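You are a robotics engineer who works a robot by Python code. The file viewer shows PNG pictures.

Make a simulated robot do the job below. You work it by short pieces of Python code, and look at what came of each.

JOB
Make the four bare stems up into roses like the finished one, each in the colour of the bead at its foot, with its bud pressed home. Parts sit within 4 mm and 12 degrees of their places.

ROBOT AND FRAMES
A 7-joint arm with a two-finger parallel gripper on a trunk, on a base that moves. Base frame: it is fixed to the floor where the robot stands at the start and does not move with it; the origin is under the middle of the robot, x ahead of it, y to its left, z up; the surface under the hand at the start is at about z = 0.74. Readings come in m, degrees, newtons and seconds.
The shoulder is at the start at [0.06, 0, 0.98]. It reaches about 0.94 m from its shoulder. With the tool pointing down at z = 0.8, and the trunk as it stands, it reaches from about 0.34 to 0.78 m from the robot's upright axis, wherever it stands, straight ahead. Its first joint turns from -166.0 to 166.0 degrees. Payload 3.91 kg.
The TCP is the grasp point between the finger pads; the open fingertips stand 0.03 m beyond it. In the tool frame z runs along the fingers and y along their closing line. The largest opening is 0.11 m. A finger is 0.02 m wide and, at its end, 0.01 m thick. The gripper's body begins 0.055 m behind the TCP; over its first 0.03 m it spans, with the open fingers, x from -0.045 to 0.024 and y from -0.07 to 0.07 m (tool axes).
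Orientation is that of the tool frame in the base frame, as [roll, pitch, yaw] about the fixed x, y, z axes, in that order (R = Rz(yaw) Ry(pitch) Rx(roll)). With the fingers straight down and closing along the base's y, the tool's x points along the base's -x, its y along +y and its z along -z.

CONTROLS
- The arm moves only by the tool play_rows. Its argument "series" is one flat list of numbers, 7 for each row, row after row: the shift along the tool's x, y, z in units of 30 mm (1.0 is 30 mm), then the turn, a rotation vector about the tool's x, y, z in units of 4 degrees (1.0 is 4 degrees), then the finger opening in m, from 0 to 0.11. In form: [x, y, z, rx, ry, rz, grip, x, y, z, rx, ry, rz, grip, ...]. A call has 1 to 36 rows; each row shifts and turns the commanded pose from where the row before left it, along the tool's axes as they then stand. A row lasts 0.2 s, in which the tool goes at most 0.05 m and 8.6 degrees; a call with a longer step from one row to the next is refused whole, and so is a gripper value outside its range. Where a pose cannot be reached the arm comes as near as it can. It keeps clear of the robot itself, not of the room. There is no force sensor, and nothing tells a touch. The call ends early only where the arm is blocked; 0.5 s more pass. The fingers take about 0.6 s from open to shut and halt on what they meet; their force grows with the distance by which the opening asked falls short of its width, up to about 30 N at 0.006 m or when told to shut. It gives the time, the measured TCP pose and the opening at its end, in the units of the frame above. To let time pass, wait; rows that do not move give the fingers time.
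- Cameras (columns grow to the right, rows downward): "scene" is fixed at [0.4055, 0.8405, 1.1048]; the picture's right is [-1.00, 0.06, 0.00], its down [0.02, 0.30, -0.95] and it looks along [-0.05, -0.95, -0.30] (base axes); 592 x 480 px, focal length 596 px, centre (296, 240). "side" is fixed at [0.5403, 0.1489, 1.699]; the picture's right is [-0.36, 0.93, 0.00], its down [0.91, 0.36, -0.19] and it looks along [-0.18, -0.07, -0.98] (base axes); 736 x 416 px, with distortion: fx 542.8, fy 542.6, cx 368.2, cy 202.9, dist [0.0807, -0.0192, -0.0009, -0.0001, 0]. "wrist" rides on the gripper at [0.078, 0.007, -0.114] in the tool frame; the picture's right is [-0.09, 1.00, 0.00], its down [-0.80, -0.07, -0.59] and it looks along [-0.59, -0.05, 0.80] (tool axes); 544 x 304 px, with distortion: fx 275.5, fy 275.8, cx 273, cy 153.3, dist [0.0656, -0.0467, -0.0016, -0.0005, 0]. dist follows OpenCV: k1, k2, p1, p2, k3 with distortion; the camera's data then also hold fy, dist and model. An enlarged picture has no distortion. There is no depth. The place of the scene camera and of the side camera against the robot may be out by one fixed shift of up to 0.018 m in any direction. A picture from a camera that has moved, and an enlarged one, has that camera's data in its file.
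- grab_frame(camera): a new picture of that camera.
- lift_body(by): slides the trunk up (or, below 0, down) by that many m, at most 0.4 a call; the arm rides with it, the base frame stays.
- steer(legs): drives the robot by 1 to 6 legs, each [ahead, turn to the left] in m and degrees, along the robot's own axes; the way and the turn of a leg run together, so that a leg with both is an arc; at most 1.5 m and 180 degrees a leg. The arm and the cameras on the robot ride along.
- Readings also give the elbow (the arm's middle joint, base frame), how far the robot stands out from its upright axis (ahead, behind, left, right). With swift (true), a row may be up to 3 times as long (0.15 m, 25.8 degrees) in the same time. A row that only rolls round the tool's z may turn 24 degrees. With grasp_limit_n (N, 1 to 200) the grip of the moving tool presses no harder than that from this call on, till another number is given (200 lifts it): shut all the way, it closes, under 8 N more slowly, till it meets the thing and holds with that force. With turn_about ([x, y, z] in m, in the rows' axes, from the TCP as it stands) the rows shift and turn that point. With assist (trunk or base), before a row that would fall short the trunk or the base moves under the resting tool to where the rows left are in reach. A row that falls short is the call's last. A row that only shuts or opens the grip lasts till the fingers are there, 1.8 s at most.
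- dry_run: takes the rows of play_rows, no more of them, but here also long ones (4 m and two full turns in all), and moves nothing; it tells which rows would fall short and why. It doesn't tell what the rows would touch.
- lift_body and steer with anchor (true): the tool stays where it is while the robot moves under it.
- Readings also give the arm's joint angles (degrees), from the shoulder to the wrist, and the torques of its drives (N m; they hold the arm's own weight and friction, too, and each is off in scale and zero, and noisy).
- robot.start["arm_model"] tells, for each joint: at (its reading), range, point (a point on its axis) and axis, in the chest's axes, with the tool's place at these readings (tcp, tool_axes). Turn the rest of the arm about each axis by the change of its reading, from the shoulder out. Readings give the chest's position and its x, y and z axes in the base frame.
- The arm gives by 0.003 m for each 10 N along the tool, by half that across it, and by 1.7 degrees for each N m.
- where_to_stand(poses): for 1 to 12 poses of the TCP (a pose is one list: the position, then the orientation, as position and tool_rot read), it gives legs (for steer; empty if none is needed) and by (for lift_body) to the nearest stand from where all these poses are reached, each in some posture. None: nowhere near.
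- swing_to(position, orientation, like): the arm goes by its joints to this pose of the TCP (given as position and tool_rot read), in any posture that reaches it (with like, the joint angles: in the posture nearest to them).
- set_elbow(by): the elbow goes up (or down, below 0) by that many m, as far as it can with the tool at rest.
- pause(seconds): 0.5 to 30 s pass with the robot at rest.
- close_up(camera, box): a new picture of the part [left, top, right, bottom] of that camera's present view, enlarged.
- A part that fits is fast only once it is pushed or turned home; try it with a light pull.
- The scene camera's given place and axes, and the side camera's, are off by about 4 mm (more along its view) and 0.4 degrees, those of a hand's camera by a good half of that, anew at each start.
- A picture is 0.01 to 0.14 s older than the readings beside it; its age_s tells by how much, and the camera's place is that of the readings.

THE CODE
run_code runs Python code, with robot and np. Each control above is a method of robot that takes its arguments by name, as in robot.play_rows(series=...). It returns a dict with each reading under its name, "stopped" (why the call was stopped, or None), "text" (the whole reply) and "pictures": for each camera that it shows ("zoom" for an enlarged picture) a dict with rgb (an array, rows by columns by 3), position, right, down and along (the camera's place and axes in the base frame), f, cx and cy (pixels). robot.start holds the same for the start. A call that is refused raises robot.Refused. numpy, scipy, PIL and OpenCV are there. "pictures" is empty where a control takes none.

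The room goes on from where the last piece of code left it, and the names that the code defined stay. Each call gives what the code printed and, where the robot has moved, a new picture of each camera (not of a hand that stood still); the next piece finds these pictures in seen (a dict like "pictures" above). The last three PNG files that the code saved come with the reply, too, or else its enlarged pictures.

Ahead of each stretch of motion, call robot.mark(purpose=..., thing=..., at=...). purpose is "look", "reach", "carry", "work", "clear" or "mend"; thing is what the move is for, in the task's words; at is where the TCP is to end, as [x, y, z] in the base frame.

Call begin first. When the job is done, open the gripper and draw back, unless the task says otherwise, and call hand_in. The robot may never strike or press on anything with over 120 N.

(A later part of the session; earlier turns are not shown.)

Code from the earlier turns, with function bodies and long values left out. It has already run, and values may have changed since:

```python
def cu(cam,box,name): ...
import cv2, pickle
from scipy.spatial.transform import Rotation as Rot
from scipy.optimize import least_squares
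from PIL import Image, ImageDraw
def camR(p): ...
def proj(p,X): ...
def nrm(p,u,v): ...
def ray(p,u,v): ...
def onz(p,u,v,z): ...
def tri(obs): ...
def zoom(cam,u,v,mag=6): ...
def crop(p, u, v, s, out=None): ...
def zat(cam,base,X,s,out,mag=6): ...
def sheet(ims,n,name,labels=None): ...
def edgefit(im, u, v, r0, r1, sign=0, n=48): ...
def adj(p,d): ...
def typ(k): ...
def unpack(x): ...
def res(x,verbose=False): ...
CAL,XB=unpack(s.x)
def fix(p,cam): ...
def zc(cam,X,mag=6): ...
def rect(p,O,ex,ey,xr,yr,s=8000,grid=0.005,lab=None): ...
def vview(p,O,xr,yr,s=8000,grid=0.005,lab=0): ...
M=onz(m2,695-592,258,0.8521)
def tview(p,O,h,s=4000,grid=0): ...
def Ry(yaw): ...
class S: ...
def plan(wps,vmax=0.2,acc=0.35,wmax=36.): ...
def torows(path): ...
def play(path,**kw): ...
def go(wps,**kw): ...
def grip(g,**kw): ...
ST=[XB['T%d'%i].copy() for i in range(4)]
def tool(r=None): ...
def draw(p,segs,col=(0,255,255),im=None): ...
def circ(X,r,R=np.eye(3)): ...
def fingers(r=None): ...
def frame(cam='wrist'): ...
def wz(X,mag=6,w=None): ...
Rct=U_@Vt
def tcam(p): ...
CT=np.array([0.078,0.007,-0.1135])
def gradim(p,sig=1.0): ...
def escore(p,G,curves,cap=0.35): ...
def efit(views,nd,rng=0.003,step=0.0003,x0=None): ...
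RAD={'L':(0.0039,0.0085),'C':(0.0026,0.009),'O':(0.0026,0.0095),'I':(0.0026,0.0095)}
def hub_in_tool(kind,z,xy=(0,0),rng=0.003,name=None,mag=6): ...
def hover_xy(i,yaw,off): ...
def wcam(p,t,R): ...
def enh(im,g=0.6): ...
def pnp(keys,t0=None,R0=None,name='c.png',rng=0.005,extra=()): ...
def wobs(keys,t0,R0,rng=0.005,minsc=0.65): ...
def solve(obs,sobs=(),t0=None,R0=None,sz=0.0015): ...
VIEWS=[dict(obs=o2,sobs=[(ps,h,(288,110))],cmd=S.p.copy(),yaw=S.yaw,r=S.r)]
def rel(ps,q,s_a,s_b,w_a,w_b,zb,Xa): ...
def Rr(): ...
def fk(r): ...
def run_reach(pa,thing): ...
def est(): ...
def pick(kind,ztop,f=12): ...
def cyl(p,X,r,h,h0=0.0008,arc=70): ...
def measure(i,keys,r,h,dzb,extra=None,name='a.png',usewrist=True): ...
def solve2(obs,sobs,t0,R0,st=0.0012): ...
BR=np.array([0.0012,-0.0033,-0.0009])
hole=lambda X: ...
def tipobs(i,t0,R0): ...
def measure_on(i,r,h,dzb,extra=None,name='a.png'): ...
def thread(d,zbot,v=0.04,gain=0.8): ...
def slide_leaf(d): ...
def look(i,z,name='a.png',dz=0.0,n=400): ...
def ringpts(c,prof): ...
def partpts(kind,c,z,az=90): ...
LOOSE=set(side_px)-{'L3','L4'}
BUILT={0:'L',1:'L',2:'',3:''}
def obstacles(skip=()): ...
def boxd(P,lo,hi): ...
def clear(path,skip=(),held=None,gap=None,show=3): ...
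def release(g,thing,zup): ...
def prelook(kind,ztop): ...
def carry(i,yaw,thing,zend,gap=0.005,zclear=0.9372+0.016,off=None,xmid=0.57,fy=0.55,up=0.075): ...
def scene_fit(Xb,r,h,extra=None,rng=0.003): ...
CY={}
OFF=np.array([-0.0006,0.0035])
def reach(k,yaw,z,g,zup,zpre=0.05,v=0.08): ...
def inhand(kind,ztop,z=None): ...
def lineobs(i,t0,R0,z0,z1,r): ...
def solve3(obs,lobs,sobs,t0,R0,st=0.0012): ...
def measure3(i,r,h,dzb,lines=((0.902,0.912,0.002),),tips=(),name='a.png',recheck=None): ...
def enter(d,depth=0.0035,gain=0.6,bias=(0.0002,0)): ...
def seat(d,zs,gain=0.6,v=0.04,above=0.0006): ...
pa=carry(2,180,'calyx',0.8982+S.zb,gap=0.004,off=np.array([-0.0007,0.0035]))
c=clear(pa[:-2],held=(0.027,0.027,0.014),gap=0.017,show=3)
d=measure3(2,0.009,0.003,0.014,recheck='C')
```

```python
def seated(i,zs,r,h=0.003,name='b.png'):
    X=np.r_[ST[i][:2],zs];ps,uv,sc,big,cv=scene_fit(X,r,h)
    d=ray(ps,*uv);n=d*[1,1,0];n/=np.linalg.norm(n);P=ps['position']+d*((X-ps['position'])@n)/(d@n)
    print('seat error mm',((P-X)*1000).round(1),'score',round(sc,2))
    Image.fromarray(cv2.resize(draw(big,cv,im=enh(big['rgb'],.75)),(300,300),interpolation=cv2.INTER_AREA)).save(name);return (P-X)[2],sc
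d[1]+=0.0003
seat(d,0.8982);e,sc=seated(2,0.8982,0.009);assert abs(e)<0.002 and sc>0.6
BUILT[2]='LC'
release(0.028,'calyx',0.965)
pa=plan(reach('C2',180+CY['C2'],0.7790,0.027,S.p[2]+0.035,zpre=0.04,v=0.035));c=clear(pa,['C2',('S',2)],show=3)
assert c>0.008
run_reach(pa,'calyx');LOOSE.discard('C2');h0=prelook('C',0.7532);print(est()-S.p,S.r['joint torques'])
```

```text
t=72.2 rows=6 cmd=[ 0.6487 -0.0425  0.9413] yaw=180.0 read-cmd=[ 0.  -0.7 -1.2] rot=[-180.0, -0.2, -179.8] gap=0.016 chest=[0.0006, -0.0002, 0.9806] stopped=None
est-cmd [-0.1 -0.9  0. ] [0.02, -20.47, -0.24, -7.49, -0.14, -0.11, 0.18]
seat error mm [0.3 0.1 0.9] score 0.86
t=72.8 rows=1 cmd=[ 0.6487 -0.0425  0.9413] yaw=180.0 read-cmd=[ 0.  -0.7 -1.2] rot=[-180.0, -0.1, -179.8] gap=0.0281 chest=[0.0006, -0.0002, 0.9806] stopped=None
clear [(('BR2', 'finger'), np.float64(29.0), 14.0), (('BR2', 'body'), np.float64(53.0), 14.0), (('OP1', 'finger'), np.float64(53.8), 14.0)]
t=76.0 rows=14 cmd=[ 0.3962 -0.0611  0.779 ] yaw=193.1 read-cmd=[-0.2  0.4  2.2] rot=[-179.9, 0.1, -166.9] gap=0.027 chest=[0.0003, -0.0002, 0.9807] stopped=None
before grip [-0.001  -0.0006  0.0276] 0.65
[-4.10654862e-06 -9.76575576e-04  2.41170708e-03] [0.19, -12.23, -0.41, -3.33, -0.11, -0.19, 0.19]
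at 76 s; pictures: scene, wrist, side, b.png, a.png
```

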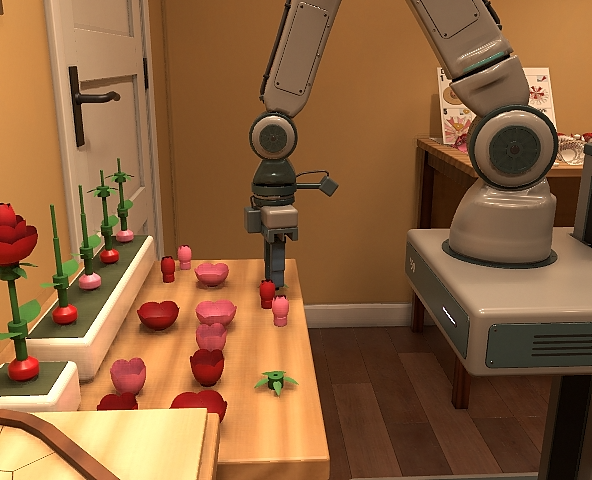

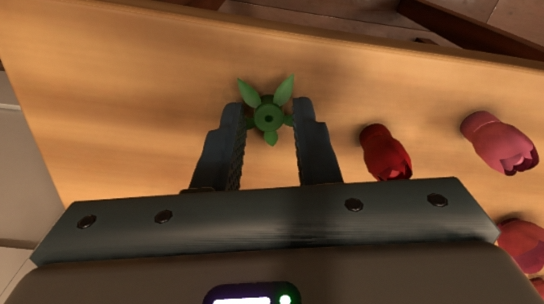

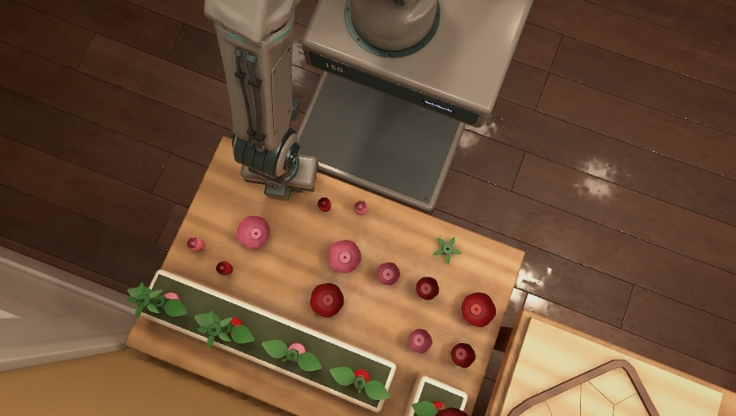

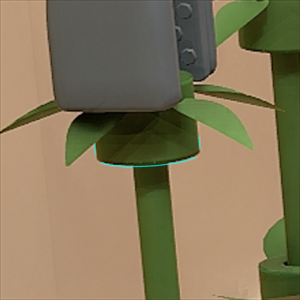

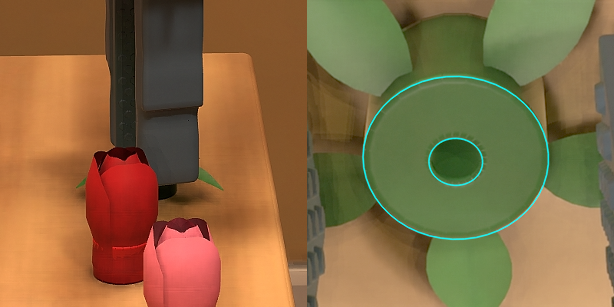

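```python
RAD['C']=(0.0024,0.0088)
grip(0.0,grasp_limit_n=12);inhand('C',0.7532,z=0.7803);print(est()-S.p)
assert 0.0155<S.r['finger_gap']<0.0185
pa=carry(1,180,'calyx',0.8982+S.zb,gap=0.0045,off=np.array([-0.0005,0.0035]));c=clear(pa[:-2],held=(0.027,0.027,0.014),gap=0.017,show=3);assert c>0.006
play(pa)
d=measure3(1,0.009,0.003,0.014,recheck='C')
```

```text
t=77.0 rows=1 cmd=[ 0.3962 -0.0611  0.779 ] yaw=193.1 read-cmd=[-0.2  0.7  2.7] rot=[-179.9, 0.2, -166.8] gap=0.0163 chest=[0.0003, -0.0002, 0.9806] stopped=None
in hand [-0.0002 -0.0003  0.0271] 0.69 zb 0.0413
[-0.0001415  -0.0005199   0.00285268]
clear [(('S1', 'held'), np.float64(18.0), 12.25), (('BR2', 'held'), np.float64(27.8), 1.5), (('S1', 'finger'), np.float64(29.3), 13.0)]
t=80.3 rows=15 cmd=[0.6471 0.0657 0.984 ] yaw=180.0 read-cmd=[-0.7 -0.9  0.5] rot=[179.8, 0.0, 179.9] gap=0.0162 chest=[0.0005, -0.0003, 0.9799] stopped=None
shift in hand [0.02 0.02 0.  ] 0.71
by readings [ 0.48 -1.47  5.69] scene score 0.97
  t-cmd [ 0.8 -3.9 -0.6] rot [ 0.01  0.   -0.  ] sd [0.2 0.2 0.1] res(sigma) [ 0.1 -0.  -0.1]
OFFSET mm [ 0.33 -0.27  5.02]  t-est [ 1.  -2.1 -1.6]
at 80 s; pictures: scene, wrist, side, a.png
```

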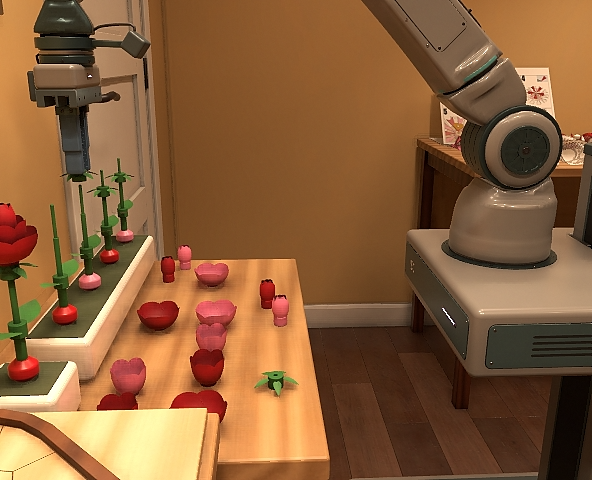

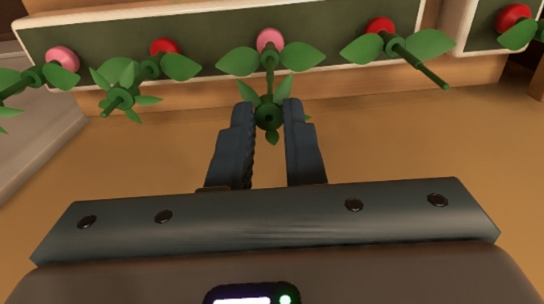

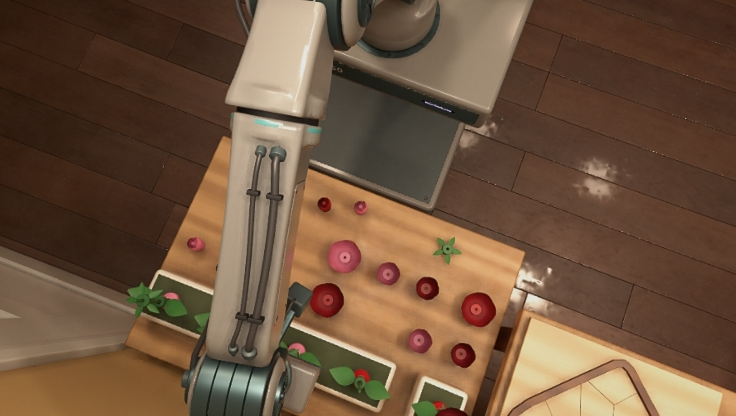

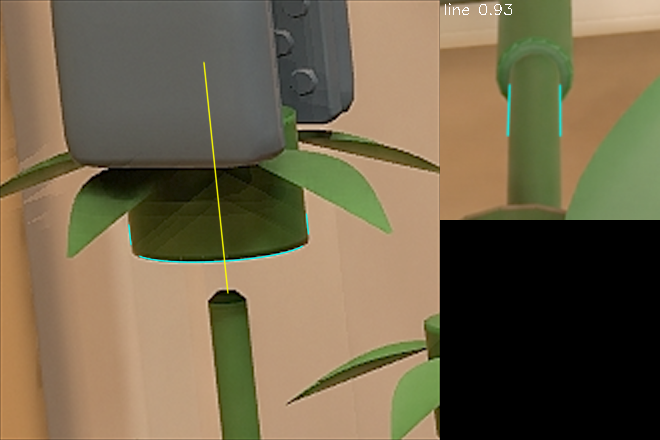

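```python
enter(d,gain=0.6,bias=(0.0001,0))
d=measure3(1,0.009,0.003,0.014,recheck='C',name='c.png');assert d[2]<-0.002 and np.hypot(*d[:2])<0.0011
seat(d,0.8982,above=0.0003);e,sc=seated(1,0.8982,0.009);assert abs(e)<0.002 and sc>0.6
BUILT[1]='LC'
release(0.028,'calyx',0.965)
pa=plan(reach('C4',180+CY['C4'],0.7792,0.027,S.p[2]+0.045,zpre=0.04,v=0.035));c=clear(pa,['C4',('S',1)],show=3);clear(pa,['C4'],show=2)
assert c>0.008
run_reach(pa,'calyx');LOOSE.discard('C4');h0=prelook('C',0.7532);print(est()-S.p,S.r['joint torques'])
```

```text
t=81.4 rows=3 cmd=[0.647  0.0658 0.9755] yaw=180.0 read-cmd=[ 0.4  0.2 -1.6] rot=[179.7, 0.0, 180.0] gap=0.0162 chest=[0.0005, -0.0002, 0.9799] stopped=None
shift in hand [ 0.2 -0.1  0. ] 0.72
by readings [ 0.99 -0.37 -4.17] scene score 0.91
  t-cmd [ 1.1 -3.4 -1.8] rot [ 0.01  0.   -0.  ] sd [0.2 0.2 0.1] res(sigma) [ 0.1 -0.1 -0. ]
OFFSET mm [ 0.46  0.45 -4.66]  t-est [ 0.7 -2.5 -1.4]
t=82.9 rows=6 cmd=[0.6468 0.0656 0.9414] yaw=180.0 read-cmd=[-0.6 -0.7  1.6] rot=[179.8, 0.0, 180.0] gap=0.0162 chest=[0.0005, -0.0002, 0.9799] stopped=None
est-cmd [ 0.4 -1.4  1.6] [-0.02, -19.56, 0.23, -7.29, -0.12, -0.11, 0.2]
seat error mm [0.  0.  1.2] score 0.88
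t=83.4 rows=1 cmd=[0.6468 0.0656 0.9414] yaw=180.0 read-cmd=[-0.5 -0.6  1.3] rot=[179.8, 0.0, 180.0] gap=0.028 chest=[0.0006, -0.0002, 0.9799] stopped=None
clear [(('IR1', 'finger'), np.float64(36.4), 15.5), (('S2', 'finger'), np.float64(57.8), 0.0), (('S0', 'finger'), np.float64(57.8), 4.75)]
clear [(('S1', 'finger'), np.float64(1.2), 0.0), (('IR1', 'finger'), np.float64(36.4), 15.5)]
t=86.9 rows=16 cmd=[0.4003 0.2367 0.7792] yaw=203.9 read-cmd=[ 0.4 -0.3  2.1] rot=[-179.9, -0.2, -156.4] gap=0.0264 chest=[0.0005, -0.0002, 0.98] stopped=None
before grip [-0.0003 -0.0002  0.0276] 0.71
[ 0.0001663  -0.0013369   0.00221077] [-0.69, -14.09, 0.19, -4.46, -0.21, -0.26, 0.22]
at 87 s; pictures: scene, wrist, side, c.png, b.png, a.png
```

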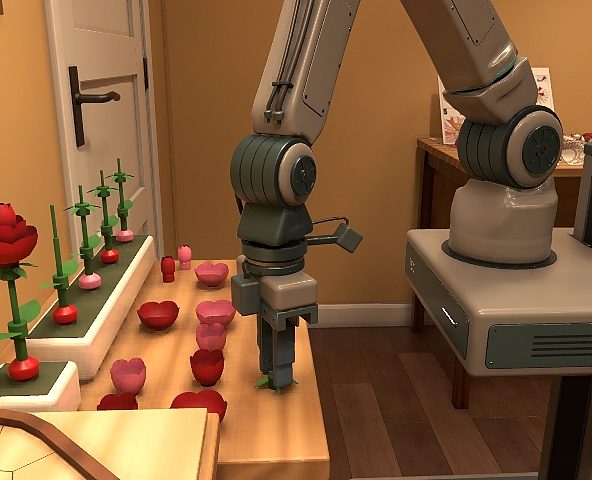

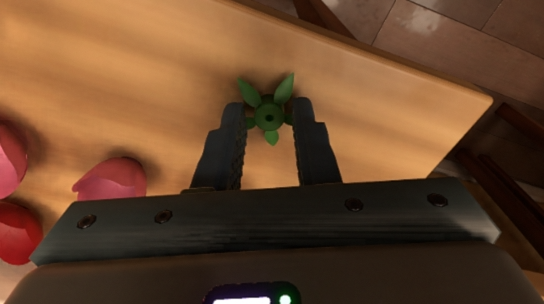

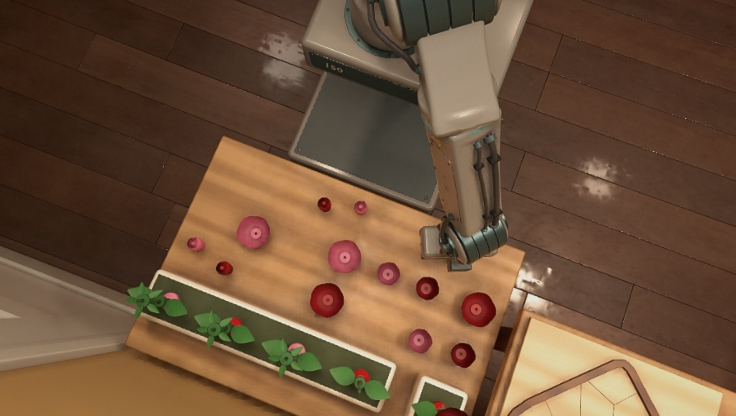

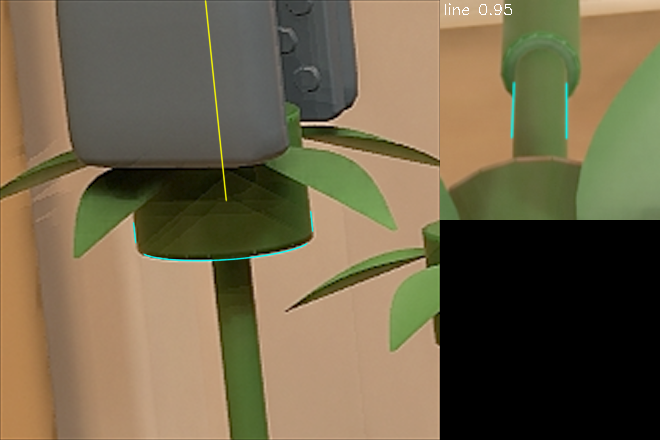

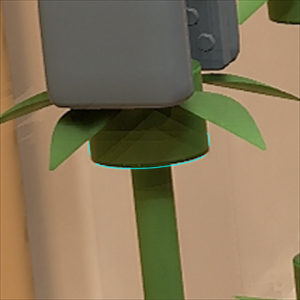

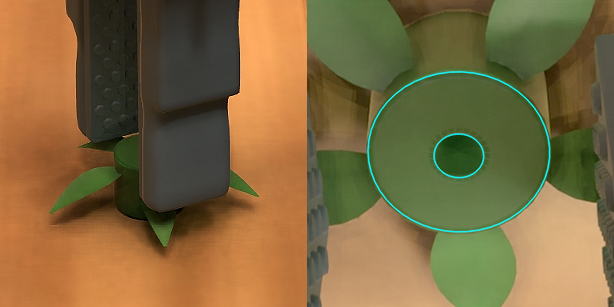

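```python
grip(0.0,grasp_limit_n=12);inhand('C',0.7532,z=0.7803);print(est()-S.p)
assert 0.0155<S.r['finger_gap']<0.0185
pa=carry(0,180,'calyx',0.8982+S.zb,gap=0.0045,off=np.array([-0.0007,0.0035]));c=clear(pa[:-2],held=(0.027,0.027,0.014),gap=0.017,show=3);assert c>0.006
play(pa)
d=measure3(0,0.009,0.003,0.014,recheck='C')
```

```text
t=87.9 rows=1 cmd=[0.4003 0.2367 0.7792] yaw=203.9 read-cmd=[0.7 0.1 2.5] rot=[-179.9, -0.1, -156.4] gap=0.0164 chest=[0.0004, -0.0003, 0.9799] stopped=None
in hand [ 0.0004 -0.0003  0.0271] 0.7 zb 0.0413
[ 0.00061428 -0.00074575  0.0026117 ]
clear [(('S0', 'held'), np.float64(18.0), 11.5), (('IR1', 'held'), np.float64(20.6), 2.25), (('S0', 'finger'), np.float64(29.4), 12.0)]
t=91.2 rows=14 cmd=[0.6475 0.1736 0.984 ] yaw=180.0 read-cmd=[ 1.3 -1.8  1.4] rot=[179.9, -0.1, 179.8] gap=0.0162 chest=[0.0005, -0.0001, 0.9808] stopped=None
shift in hand [ 0.23 -0.02  0.  ] 0.71
by readings [ 1.32 -2.56  6.27] scene score 0.92
  t-cmd [ 1.3 -4.5  0.1] rot [ 0.01  0.   -0.  ] sd [0.2 0.2 0.1] res(sigma) [ 0.1 -0.1 -0. ]
OFFSET mm [ 0.5  -0.89  5.73]  t-est [ 0.4 -1.6 -1.4]
at 91 s; pictures: scene, wrist, side, a.png
```

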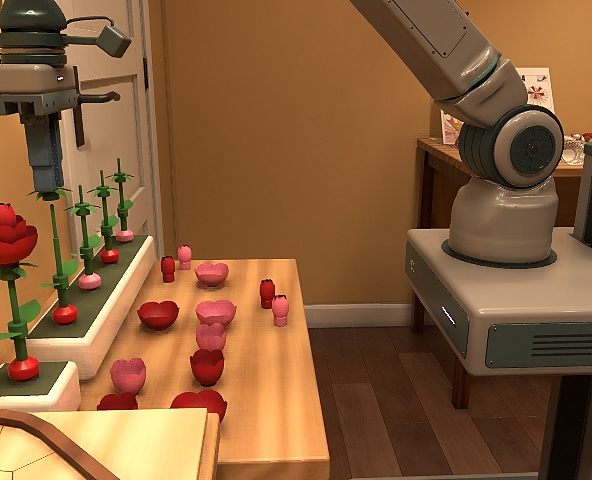

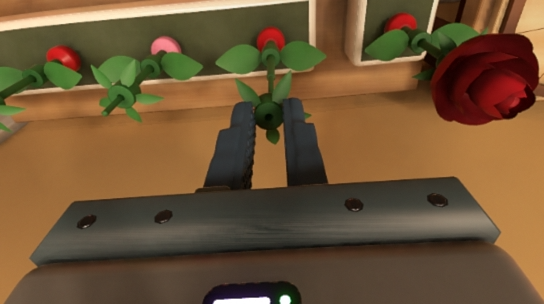

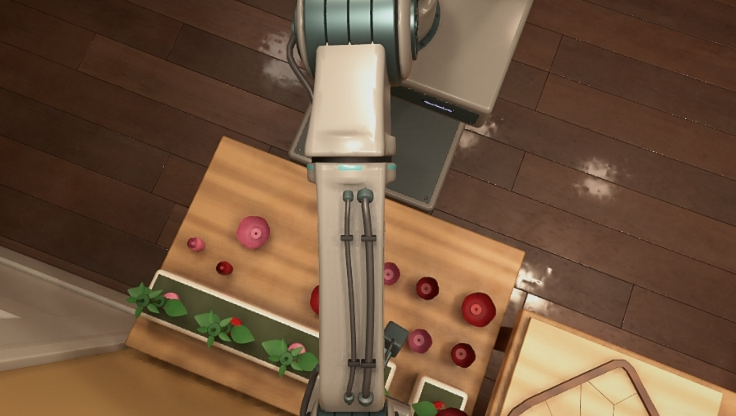

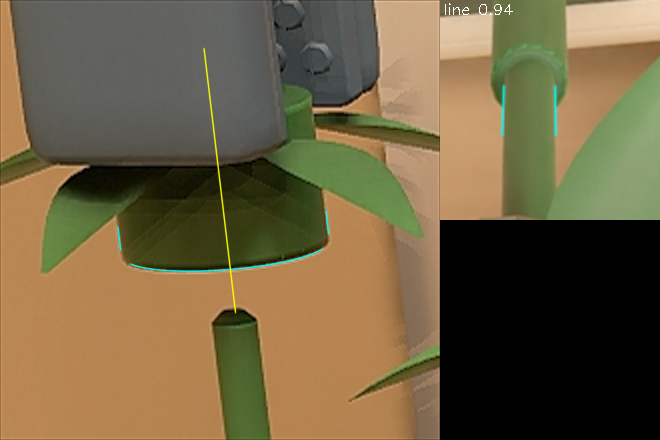

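```python
tM,RM=S.t.copy(),Rr()
w=wcam(frame(),tM,RM);qm=wcam(zoom('wrist',*proj(w,[*M[:2],0.945]),2.6),tM,RM)
Image.fromarray(cv2.resize(enh(qm['rgb'],.55),None,fx=2,fy=2,interpolation=cv2.INTER_CUBIC)).save('a.png')
ims=[enh(tview(qm,np.r_[M[:2],z],0.035,s=6000,grid=0.01),.55) for z in(0.937,0.952,0.965)]
sheet(ims,3,'b.png')
```

```text
at 91 s; pictures: a.png, b.png
```

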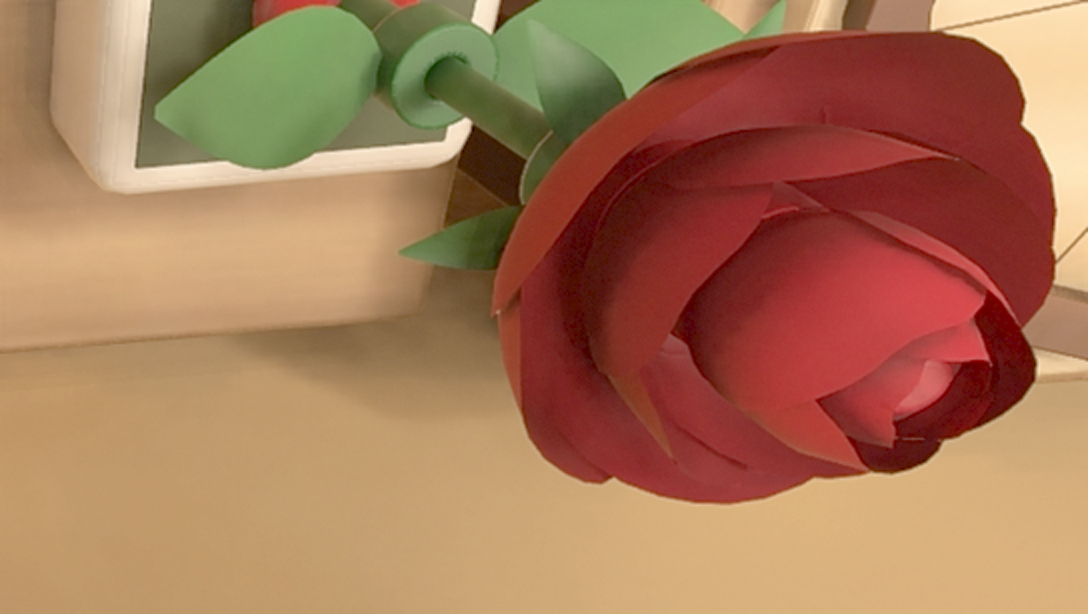

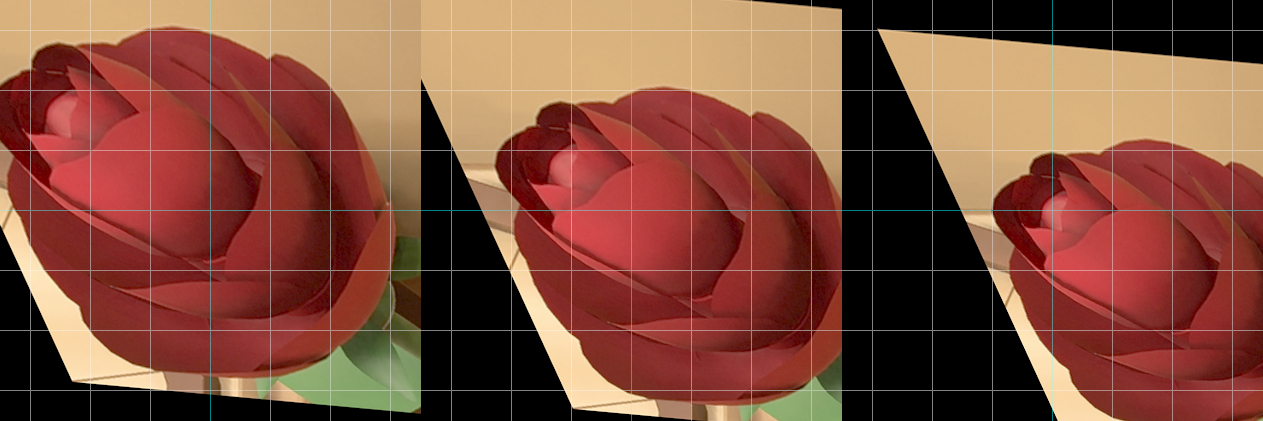

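```python
enter(d,gain=0.65,bias=(0.0001,0))
d=measure3(0,0.009,0.003,0.014,recheck='C',name='c.png');assert d[2]<-0.002 and np.hypot(*d[:2])<0.0011
seat(d,0.8982,above=0.0003);e,sc=seated(0,0.8982,0.009);assert abs(e)<0.002 and sc>0.6
BUILT[0]='LC'
release(0.028,'calyx',0.965)
ims=[];labs=[]
for k in('OP1','OP2','OR1','OR2','IP1','IP2','IR1','IR2'):
    O=np.r_[XB[k][:2],0.739];p=zc('scene',O+[0,0,.025]);ims.append(enh(vview(p,O,(-.032,.032),(0.005,.052),s=5000,lab=None),.7))
    dd=p['position']-O;labs.append('%s az %.1f el %.0f'%(k,np.degrees(np.arctan2(dd[1],dd[0])),np.degrees(np.arctan2(dd[2]-.025,np.hypot(*dd[:2])))))
sheet(ims,4,'a.png',labs)
```

```text
t=92.2 rows=4 cmd=[0.6473 0.1742 0.9748] yaw=180.0 read-cmd=[-1.7 -1.2  0.4] rot=[179.9, -0.2, 179.9] gap=0.0162 chest=[0.0007, -0.0002, 0.9807] stopped=None
shift in hand [0.04 0.03 0.  ] 0.62
by readings [ 0.05 -1.21 -3.78] scene score 0.86
  t-cmd [ 0.9 -4.1 -0.7] rot [ 0.01  0.   -0.  ] sd [0.2 0.2 0.1] res(sigma) [ 0.1 -0.  -0. ]
OFFSET mm [-0.17  0.04 -4.27]  t-est [ 1.  -2.1 -1.4]
t=93.8 rows=6 cmd=[0.6474 0.1742 0.9403] yaw=180.0 read-cmd=[ 0.7 -1.7  0.5] rot=[179.9, -0.1, 179.9] gap=0.0162 chest=[0.0004, -0.0002, 0.9808] stopped=None
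est-cmd [ 0.9 -1.8  1. ] [-0.37, -20.22, 0.42, -7.56, -0.05, -0.08, 0.18]
seat error mm [ 0.4  0.2 -0.2] score 0.78
t=94.4 rows=1 cmd=[0.6474 0.1742 0.9403] yaw=180.0 read-cmd=[ 0.8 -1.5  0.2] rot=[179.9, -0.1, 179.9] gap=0.0282 chest=[0.0006, -0.0002, 0.9807] stopped=None
at 94 s; pictures: scene, wrist, side, c.png, b.png, a.png
```

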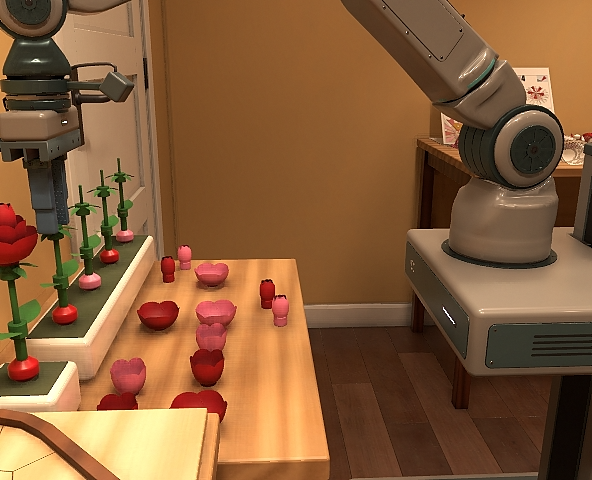

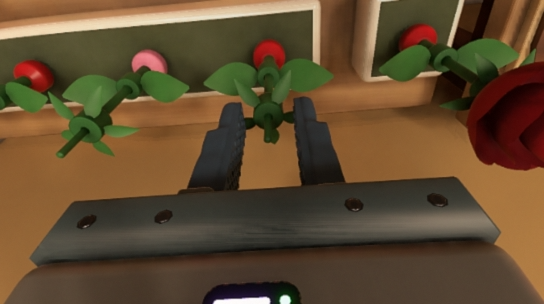

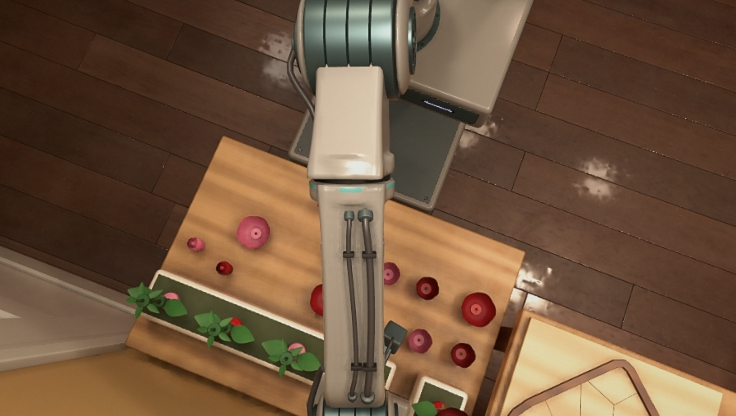

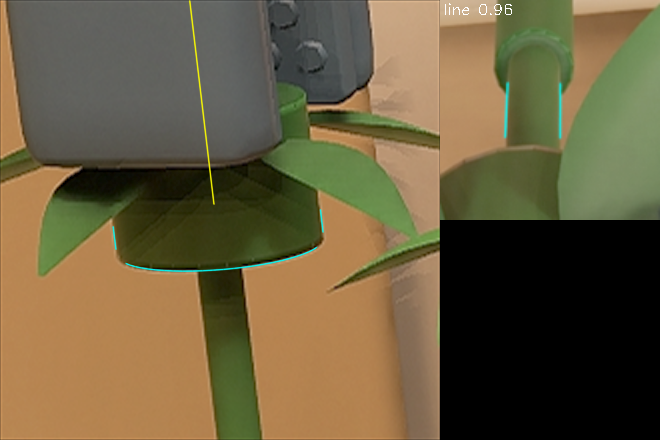

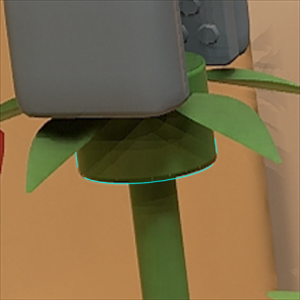

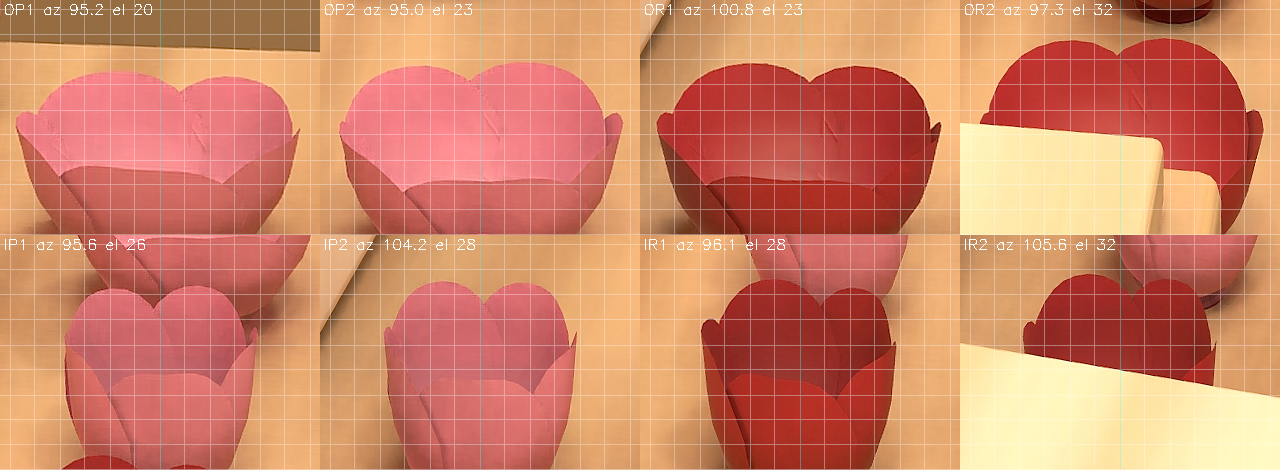

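```python
Rct0=Rct.copy()
def Rr():
    w=frame();A=camR(w).T@Rct0;U_,_,Vt=np.linalg.svd(A);return U_@Vt
t0=est()+BR;R0=Rr();print(Rot.from_matrix(R0).as_euler('xyz',degrees=True))
obs=[];lobs=[];ims=[]
for j in(0,1):
    o,sc,im=tipobs(j,t0,R0);obs.append(o);ims.append(im);print('tip',j,sc)
for j,l in((0,(0.918,0.928,0.002)),(0,(0.857,0.869,0.003)),(0,(0.816,0.822,0.005)),(1,(0.857,0.867,0.003)),(2,(0.857,0.867,0.003))):
    o,sc,im=lineobs(j,t0,R0,*l);ims.append(im);print('line',j,sc)
    if sc>0.6: lobs.append(o)
sheet(ims,7,'a.png')
VIEWS.append(dict(obs=obs,lobs=lobs,sobs=[],cmd=S.p.copy(),yaw=S.yaw,r=S.r,est=est(),R=R0))
VV=[v for v in VIEWS if len(v['obs'])]
def f(x,show=False):
    dR=Rot.from_rotvec(x[:3]).as_matrix();Rc=Rct0@dR.T;r=[x[:3]/0.005,[x[3]/0.003]]
    ct=np.array([0,0,-0.1135+x[3]]);ray0=dR@(np.array([0.01,0,0.03])-CT0);ct[:2]=np.array([0.01,0])-ray0[:2]*(0.03-ct[2])/ray0[2]
    for n,v in enumerate(VV):
        y=x[4+6*n:10+6*n];R0=v.get('R',Rot.from_euler('xyz',v['r']['tool_rot'],degrees=True).as_matrix())
        t=v.get('est',np.array(v['r']['position']))+BR+y[:3];R=Rot.from_rotvec(y[3:]).as_matrix()@R0
        def cam(q):
            q=dict(q);q['position']=t+R@ct;q['right'],q['down'],q['along']=Rc@R.T;return q
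        e=[(proj(cam(q),X)-uv)/q['f']*np.linalg.norm(X-t-R@ct)/0.00015 for q,X,uv in v['obs']]
        e+=[[(proj(cam(q),X)-uv)@nn/q['f']*np.linalg.norm(X-t-R@ct)/0.0001] for q,X,uv,nn in v.get('lobs',[])]
        for q,h,uv in v['sobs']:
            h0=np.array(h)-[0,0,0.014 if h[2]>0.03 else 0];rr=dR@(h0-CT0);h1=ct+rr*(h0[2]-ct[2])/rr[2]+h-h0
            e.append((proj(q,t+R@h1)-uv)/q['f']*np.linalg.norm(t-q['position'])/0.0002)
        r+=e+[y[:3]/0.0015,y[3:]/0.0012]
        if show: print(n,(y[:3]*1000).round(1),np.degrees(y[3:]).round(2),np.concatenate(e).round(1))
    if show: return Rc,ct
    return np.concatenate(r)
CT0=CT.copy()
o=least_squares(f,np.zeros(4+6*len(VV)),x_scale=0.001,loss='soft_l1');Rc_,ct_=f(o.x,True)
print(np.degrees(o.x[:3]),ct_,np.degrees(np.sqrt(np.diag(np.linalg.inv(o.jac.T@o.jac)))[:3]))
```

```text
[ 1.79911910e+02 -1.53552818e-01  1.79818963e+02]
tip 0 0.8603840279575377
tip 1 0.9407528573710107
line 0 0.7319051932997968
line 0 0.682572367144769
line 0 0.9230935421287141
line 1 0.6208372071890202
line 2 0.0
0 [-0.3  0.3  0.3] [ 0.01  0.03 -0.03] [ 1.1 -2.  -0.  -1.6  0.2  0.3 -0.9  1.1 -0.5  1.   0.3  0. ]
1 [-0.3 -0.6  0.2] [-0.01  0.03 -0.01] [ 1.5 -0.6 -0.2 -0.7 -0.6  2.9  0.2  0.1 -0.5 -0.1]
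2 [-0.3  0.2 -0.6] [-0.01 -0.    0.01] [ 0.9 -0.9 -0.6  0.5  0.2 -0.3 -0.2  0.7 -0.1 -0.1]
3 [-0.7  0.4 -0.8] [-0.    0.01 -0.  ] [ 0.5 -0.3 -0.8  0.2]
4 [ 0.4 -0.1  0.6] [ 0.01 -0.14  0.03] [-1.4 -1.8  0.1 -0.4  0.2  1.   0.7  0.2 -0.2  0.8]
5 [-0.2  1.7  0.8] [-0.    0.01  0.  ] [ 0.3 -0.3 -0.4  0.3]
6 [0.1 0.6 0.1] [ 0.   -0.01 -0.01] [-0.4  0.2  0.3 -0.2  0.1  0.1]
7 [-0.8  0.4 -0.3] [-0.    0.01 -0.  ] [ 0.4 -0.2 -0.6  0.2]
8 [-0.5  0.5 -0.3] [-0.   -0.   -0.01] [-0.3  0.   0.3 -0.3  0.2]
9 [-0.5 -0.2 -0.9] [ 0.01  0.   -0.01] [ 0.2  0.2 -0.1 -0.2 -0.3]
10 [-0.4  0.6 -1.5] [-0.01  0.    0.04] [ 0.5 -0.4 -0.5  1.2 -0.3]
11 [-0.5  1.1 -1.3] [ 0.01 -0.02 -0.  ] [ 0.1  0.1 -0.2 -0.4 -0.   0.2 -0.2  0.3]
[-0.22231018 -0.13513798 -0.05405286] [ 0.0788687   0.00842793 -0.11427251] [0.03901338 0.05748976 0.04107642]
at 94 s; pictures: a.png
```

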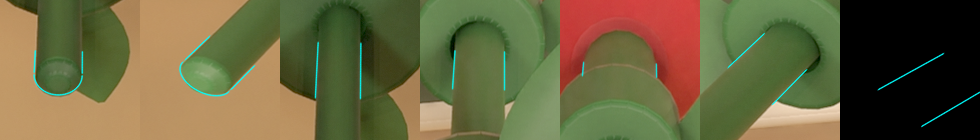

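```python
Rct=Rc_.copy();CT=ct_.copy();BR=np.array([0.00085,-0.0029,-0.0012])
def est():
    w=frame();c=w['position']-camR(w).T@Rct0@np.array([0.078,0.007,-0.1135])
    return (np.array(S.r['position'])+fk(S.r)[0]+c)/3
TURN={'OP1':2,'OP2':-11,'OR1':-8,'OR2':-10,'IP1':9,'IP2':7,'IR1':26,'IR2':13}
def reach(k,yaw,z,g,zup,zpre=0.05,v=0.08,zs=0.015):
    xy=XB[k][:2]+OFF
    return [dict(p=[*S.p[:2],zup],r=0.02),dict(p=[*xy,z+zpre+0.03],yaw=yaw,g=g,r=0.04),dict(p=[*xy,z+zs],r=0.01),dict(p=[*xy,z],v=v)]
RAD['O']=(0.0025,0.0094);RAD['I']=(0.0025,0.0094)
def prelook(kind,ztop):
    h0,sc,im0=hub_in_tool(kind,est()[2]-0.001-ztop,rng=0.004);print('before grip',h0.round(4),round(sc,2))
    ps=zc('scene',S.p-[0,0,0.025],4);sheet([crop(ps,*proj(ps,S.p-[0,0,0.025]),200,307)['rgb'],enh(im0)[:,118:425]],2,'a.png');return h0
pa=plan(reach('OR2',180-TURN['OR2'],0.783,0.067,S.p[2]+0.045,zpre=0.06,v=0.06,zs=0.025));c=clear(pa,['OR2',('S',0)],show=3);clear(pa,['OR2'],show=2)
assert c>0.005
run_reach(pa,'outer petals');LOOSE.discard('OR2');h0=prelook('O',0.746);print(est()-S.p,S.r['joint torques'])
```

```text
clear [(('nb', 'finger'), np.float64(8.3), 12.75), (('IR1', 'finger'), np.float64(20.1), 15.0), (('nb', 'body'), np.float64(26.0), 15.0)]
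clear [(('S0', 'finger'), np.float64(0.1), 0.0), (('nb', 'finger'), np.float64(8.3), 12.75)]
t=97.9 rows=15 cmd=[0.4783 0.3166 0.783 ] yaw=190.0 read-cmd=[-0.4  1.1  0.4] rot=[180.0, -0.2, -170.4] gap=0.066 chest=[0.0005, 0.0006, 0.979] stopped=None
before grip [ 0.0001 -0.0013  0.0363] 0.71
[3.00640013e-05 6.46458045e-04 2.77210780e-04] [-0.28, -18.97, 0.58, -5.72, -0.15, 0.05, 0.11]
at 98 s; pictures: scene, wrist, side, a.png
```

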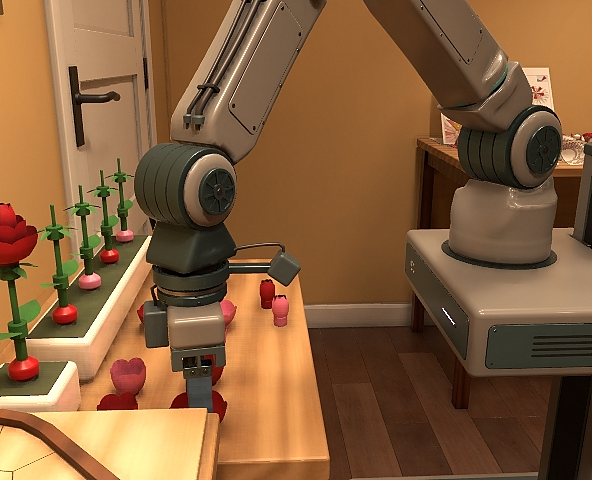

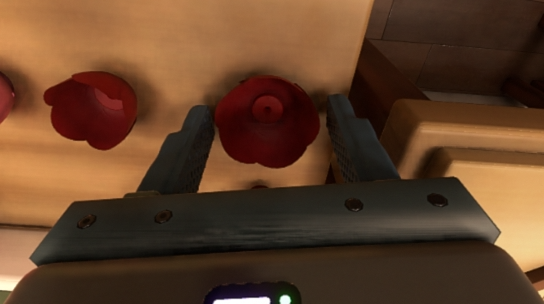

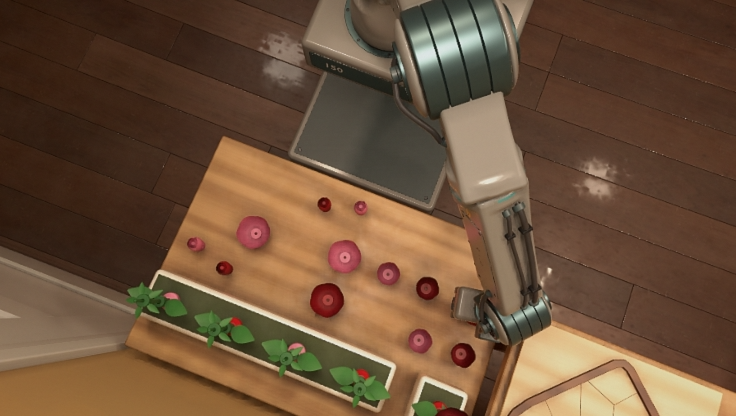

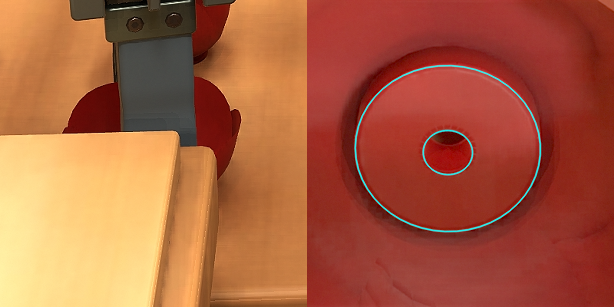

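```python
print(S.r['text'])
grip(0.0,grasp_limit_n=9)
def inhand(kind,ztop,z=None):
    z=est()[2]-0.001 if z is None else z
    S.h,sc,S.im=hub_in_tool(kind,z-ztop,rng=0.004);S.zb=z-0.739;print('in hand',S.h.round(4),round(sc,2),'zb',round(S.zb,4))
def wview(name='a.png',mag=3.2):
    w=tcam(frame());q=tcam(zoom('wrist',*proj(w,S.h-[0,0,0.008]),mag));sheet([enh(q['rgb']),enh(S.im)],2,name)
inhand('O',0.746);wview()
```

```text
time_s: 97.9
position: [0.4779, 0.3177, 0.7834]
tool_rot: [180.0, -0.2, -170.4]
finger_gap: 0.066
joint angles: [-26.5, 42.2, 14.5, 100.5, -15.4, 39.5, 39.6]
joint torques: [-0.28, -18.97, 0.58, -5.72, -0.15, 0.05, 0.11]
elbow: [0.3098, 0.1356, 1.2362]
joints allow a turn about the tool's z of: [190.0, -250.0]
trunk travel left (down, up): [-0.425, 0.185]
robot x, y, heading: [-0.0007, -0.0008, 0.0]
stands out: [0.538, 0.25, 0.378, 0.258]
chest position: [0.0005, 0.0006, 0.979]
chest axes: [[1.0, 0.0, 0.0], [0.0, 1.0, -0.0002], [0.0, 0.0002, 1.0]]
t=99.0 rows=1 cmd=[0.4783 0.3166 0.783 ] yaw=190.0 read-cmd=[-0.3  0.6  0.8] rot=[-179.7, -0.1, -170.0] gap=0.0574 chest=[0.0005, 0.0006, 0.9789] stopped=None
in hand [-0.0003 -0.0003  0.0365] 0.71 zb 0.0435
at 99 s; pictures: scene, wrist, side, a.png
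```

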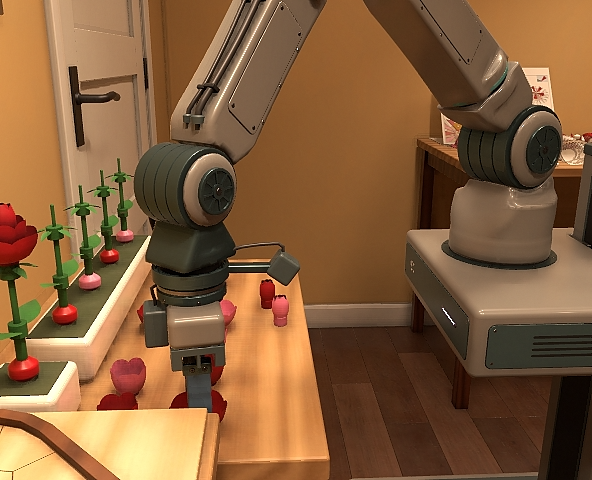

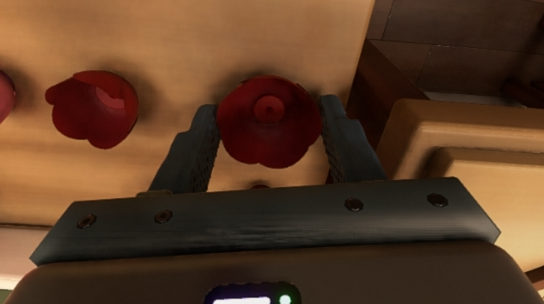

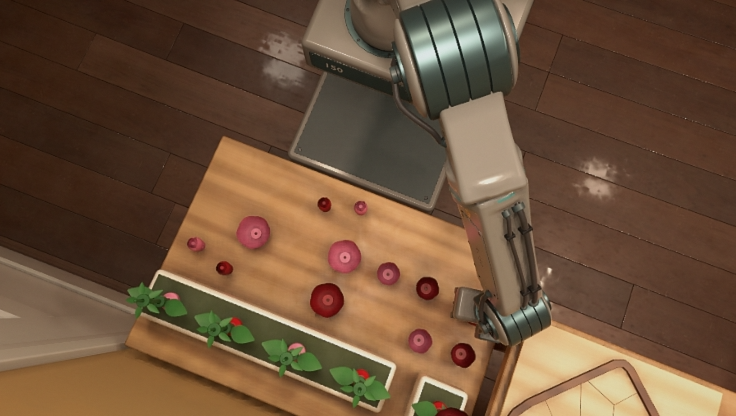

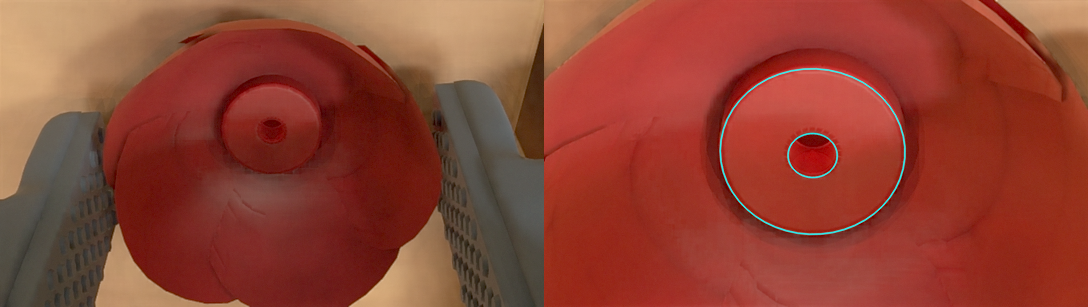

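```python
pa=carry(0,180,'outer petals',0.9122+S.zb,gap=0.0045,off=np.array([-0.0007,0.0037]),xmid=0.56,fy=0.65,up=0.085);c=clear(pa[:-2],held=(0.029,0.029,0.027),gap=0.058,show=4);assert c>0.006
play(pa)
d=measure3(0,0.0095,0.002,0.007,lines=((0.857,0.868,0.003),),tips=(1,),recheck='O')
```

```text
clear [(('nb', 'finger'), np.float64(12.8), 0.0), (('S0', 'held'), np.float64(18.0), 11.25), (('IR1', 'finger'), np.float64(24.6), 0.0), (('nb', 'held'), np.float64(25.5), 2.25)]
t=102.3 rows=14 cmd=[0.6468 0.1738 0.9862] yaw=180.0 read-cmd=[ 0.5 -0.4  0.2] rot=[-179.9, 0.2, -179.9] gap=0.0574 chest=[0.0005, 0.0005, 0.979] stopped=None
shift in hand [0.09 0.01 0.  ] 0.81
by readings [0.52 0.19 5.03] scene score 0.95
  t-cmd [ 0.9 -4.1 -0.7] rot [-0.01  0.    0.04] sd [0.2 0.3 0.2] res(sigma) [ 1.5 -0.  -0.3 -0.2  0.2]
OFFSET mm [ 0.39 -0.42  4.81]  t-est [ 0.7 -3.5 -1.4]
at 102 s; pictures: scene, wrist, side, a.png
```

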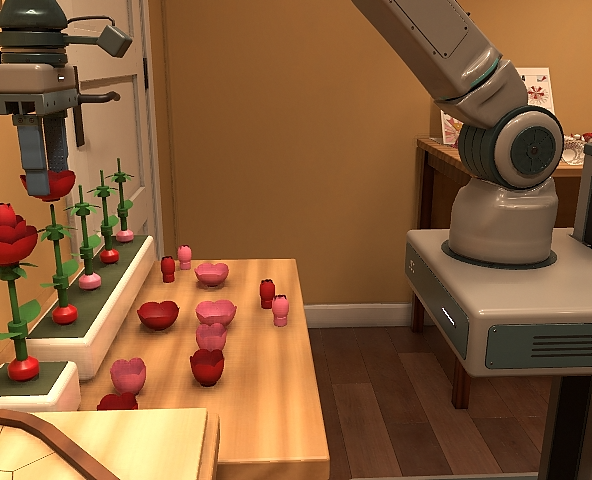

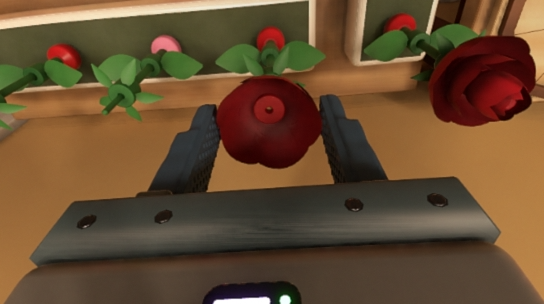

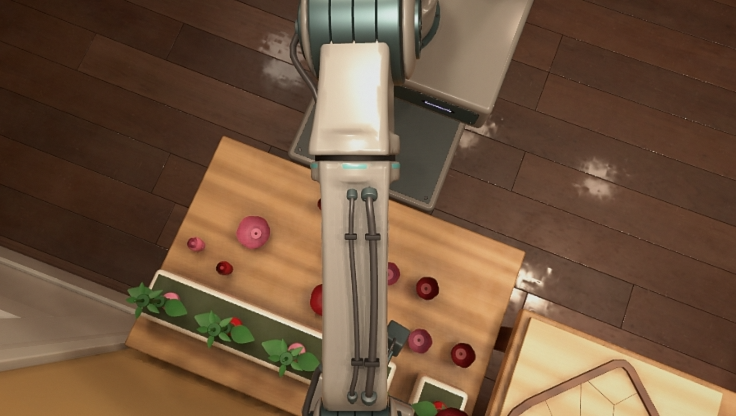

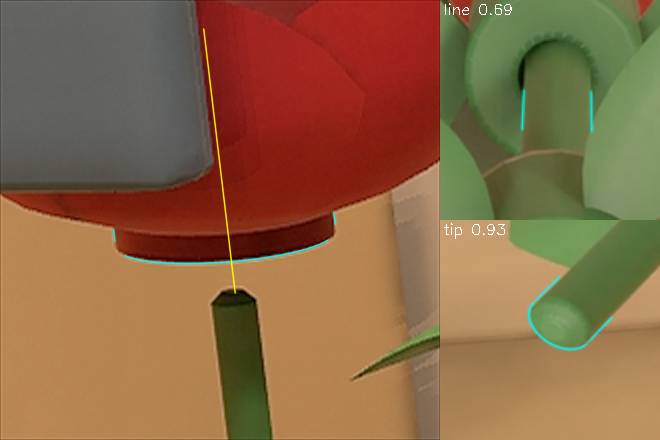

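```python
enter(d,gain=0.65,bias=(0.0001,0))
d=measure3(0,0.0095,0.002,0.007,lines=((0.857,0.868,0.003),),tips=(1,),recheck='O')
```

```text
t=103.3 rows=3 cmd=[0.6466 0.1741 0.9779] yaw=180.0 read-cmd=[-0.2 -0.9  0.4] rot=[-179.9, 0.1, -179.9] gap=0.0574 chest=[0.0007, 0.0006, 0.9789] stopped=None
shift in hand [0.18 0.04 0.  ] 0.81
by readings [ 0.42 -0.45 -3.97] scene score 0.89
  t-cmd [ 0.8 -3.6 -0.8] rot [ 0.03  0.01 -0.01] sd [0.2 0.3 0.2] res(sigma) [ 2.6 -0.7 -0.3  0.1  0.5]
OFFSET mm [ 0.13  0.3  -3.63]  t-est [ 0.6 -2.2 -0.9]
at 103 s; pictures: scene, wrist, side, a.png
```

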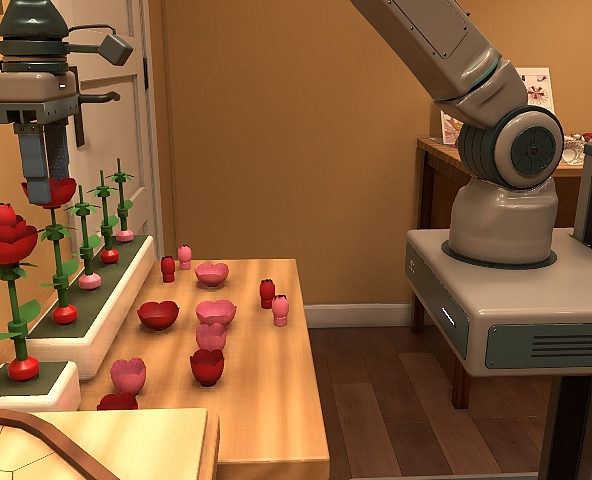

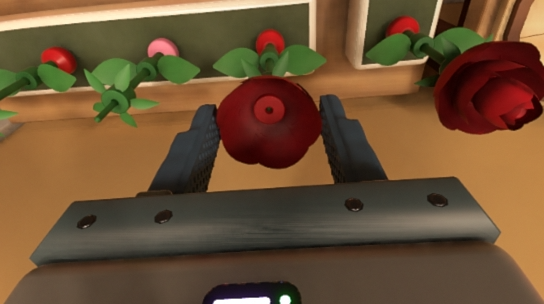

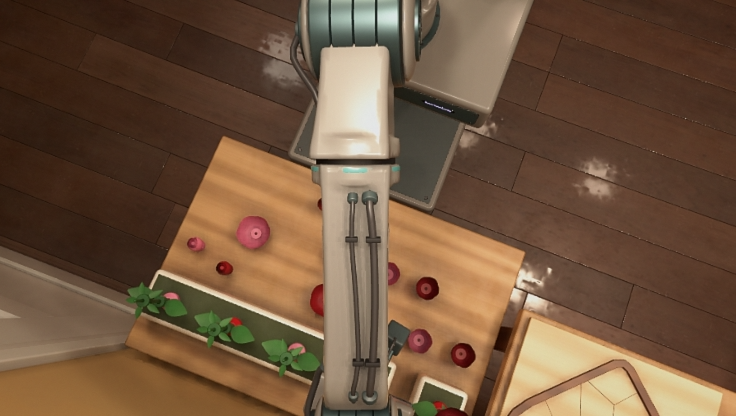

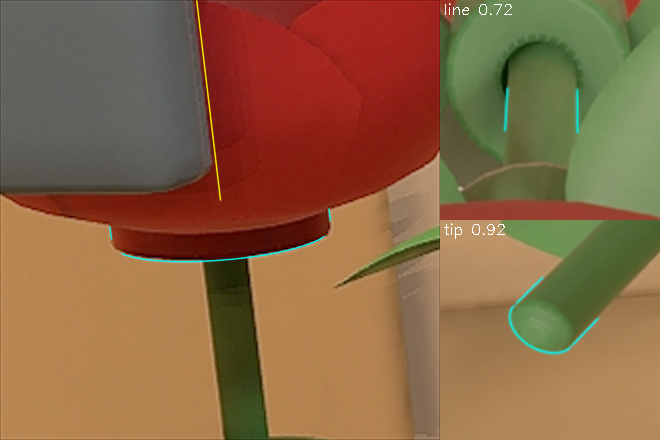

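```python
seat(d,0.9122,above=0.0004,v=0.035)
def look2(i,name='a.png'):
    O=np.r_[ST[i][:2],0.9]
    a=enh(vview(zc('scene',O+[0,0,.03],5),O,(-.035,.035),(-.008,.072),s=5000,lab=0.9),.7)
    w=tcam(frame());q=tcam(zoom('wrist',*proj(w,S.h-[0,0,0.008]),3.2));b=np.zeros((400,544,3),np.uint8);b[:307]=enh(q['rgb'])
    Image.fromarray(np.hstack([a[:400],b])).save(name)
look2(0)
```

```text
t=104.3 rows=4 cmd=[0.6466 0.1739 0.9569] yaw=180.0 read-cmd=[-0.1 -0.2  0.9] rot=[-179.9, 0.2, -179.9] gap=0.0574 chest=[0.0006, 0.0005, 0.979] stopped=None
est-cmd [ 0.2 -0.2  0.3] [-0.36, -20.89, 0.49, -7.51, -0.08, -0.12, 0.19]
at 104 s; pictures: scene, wrist, side, a.png
```

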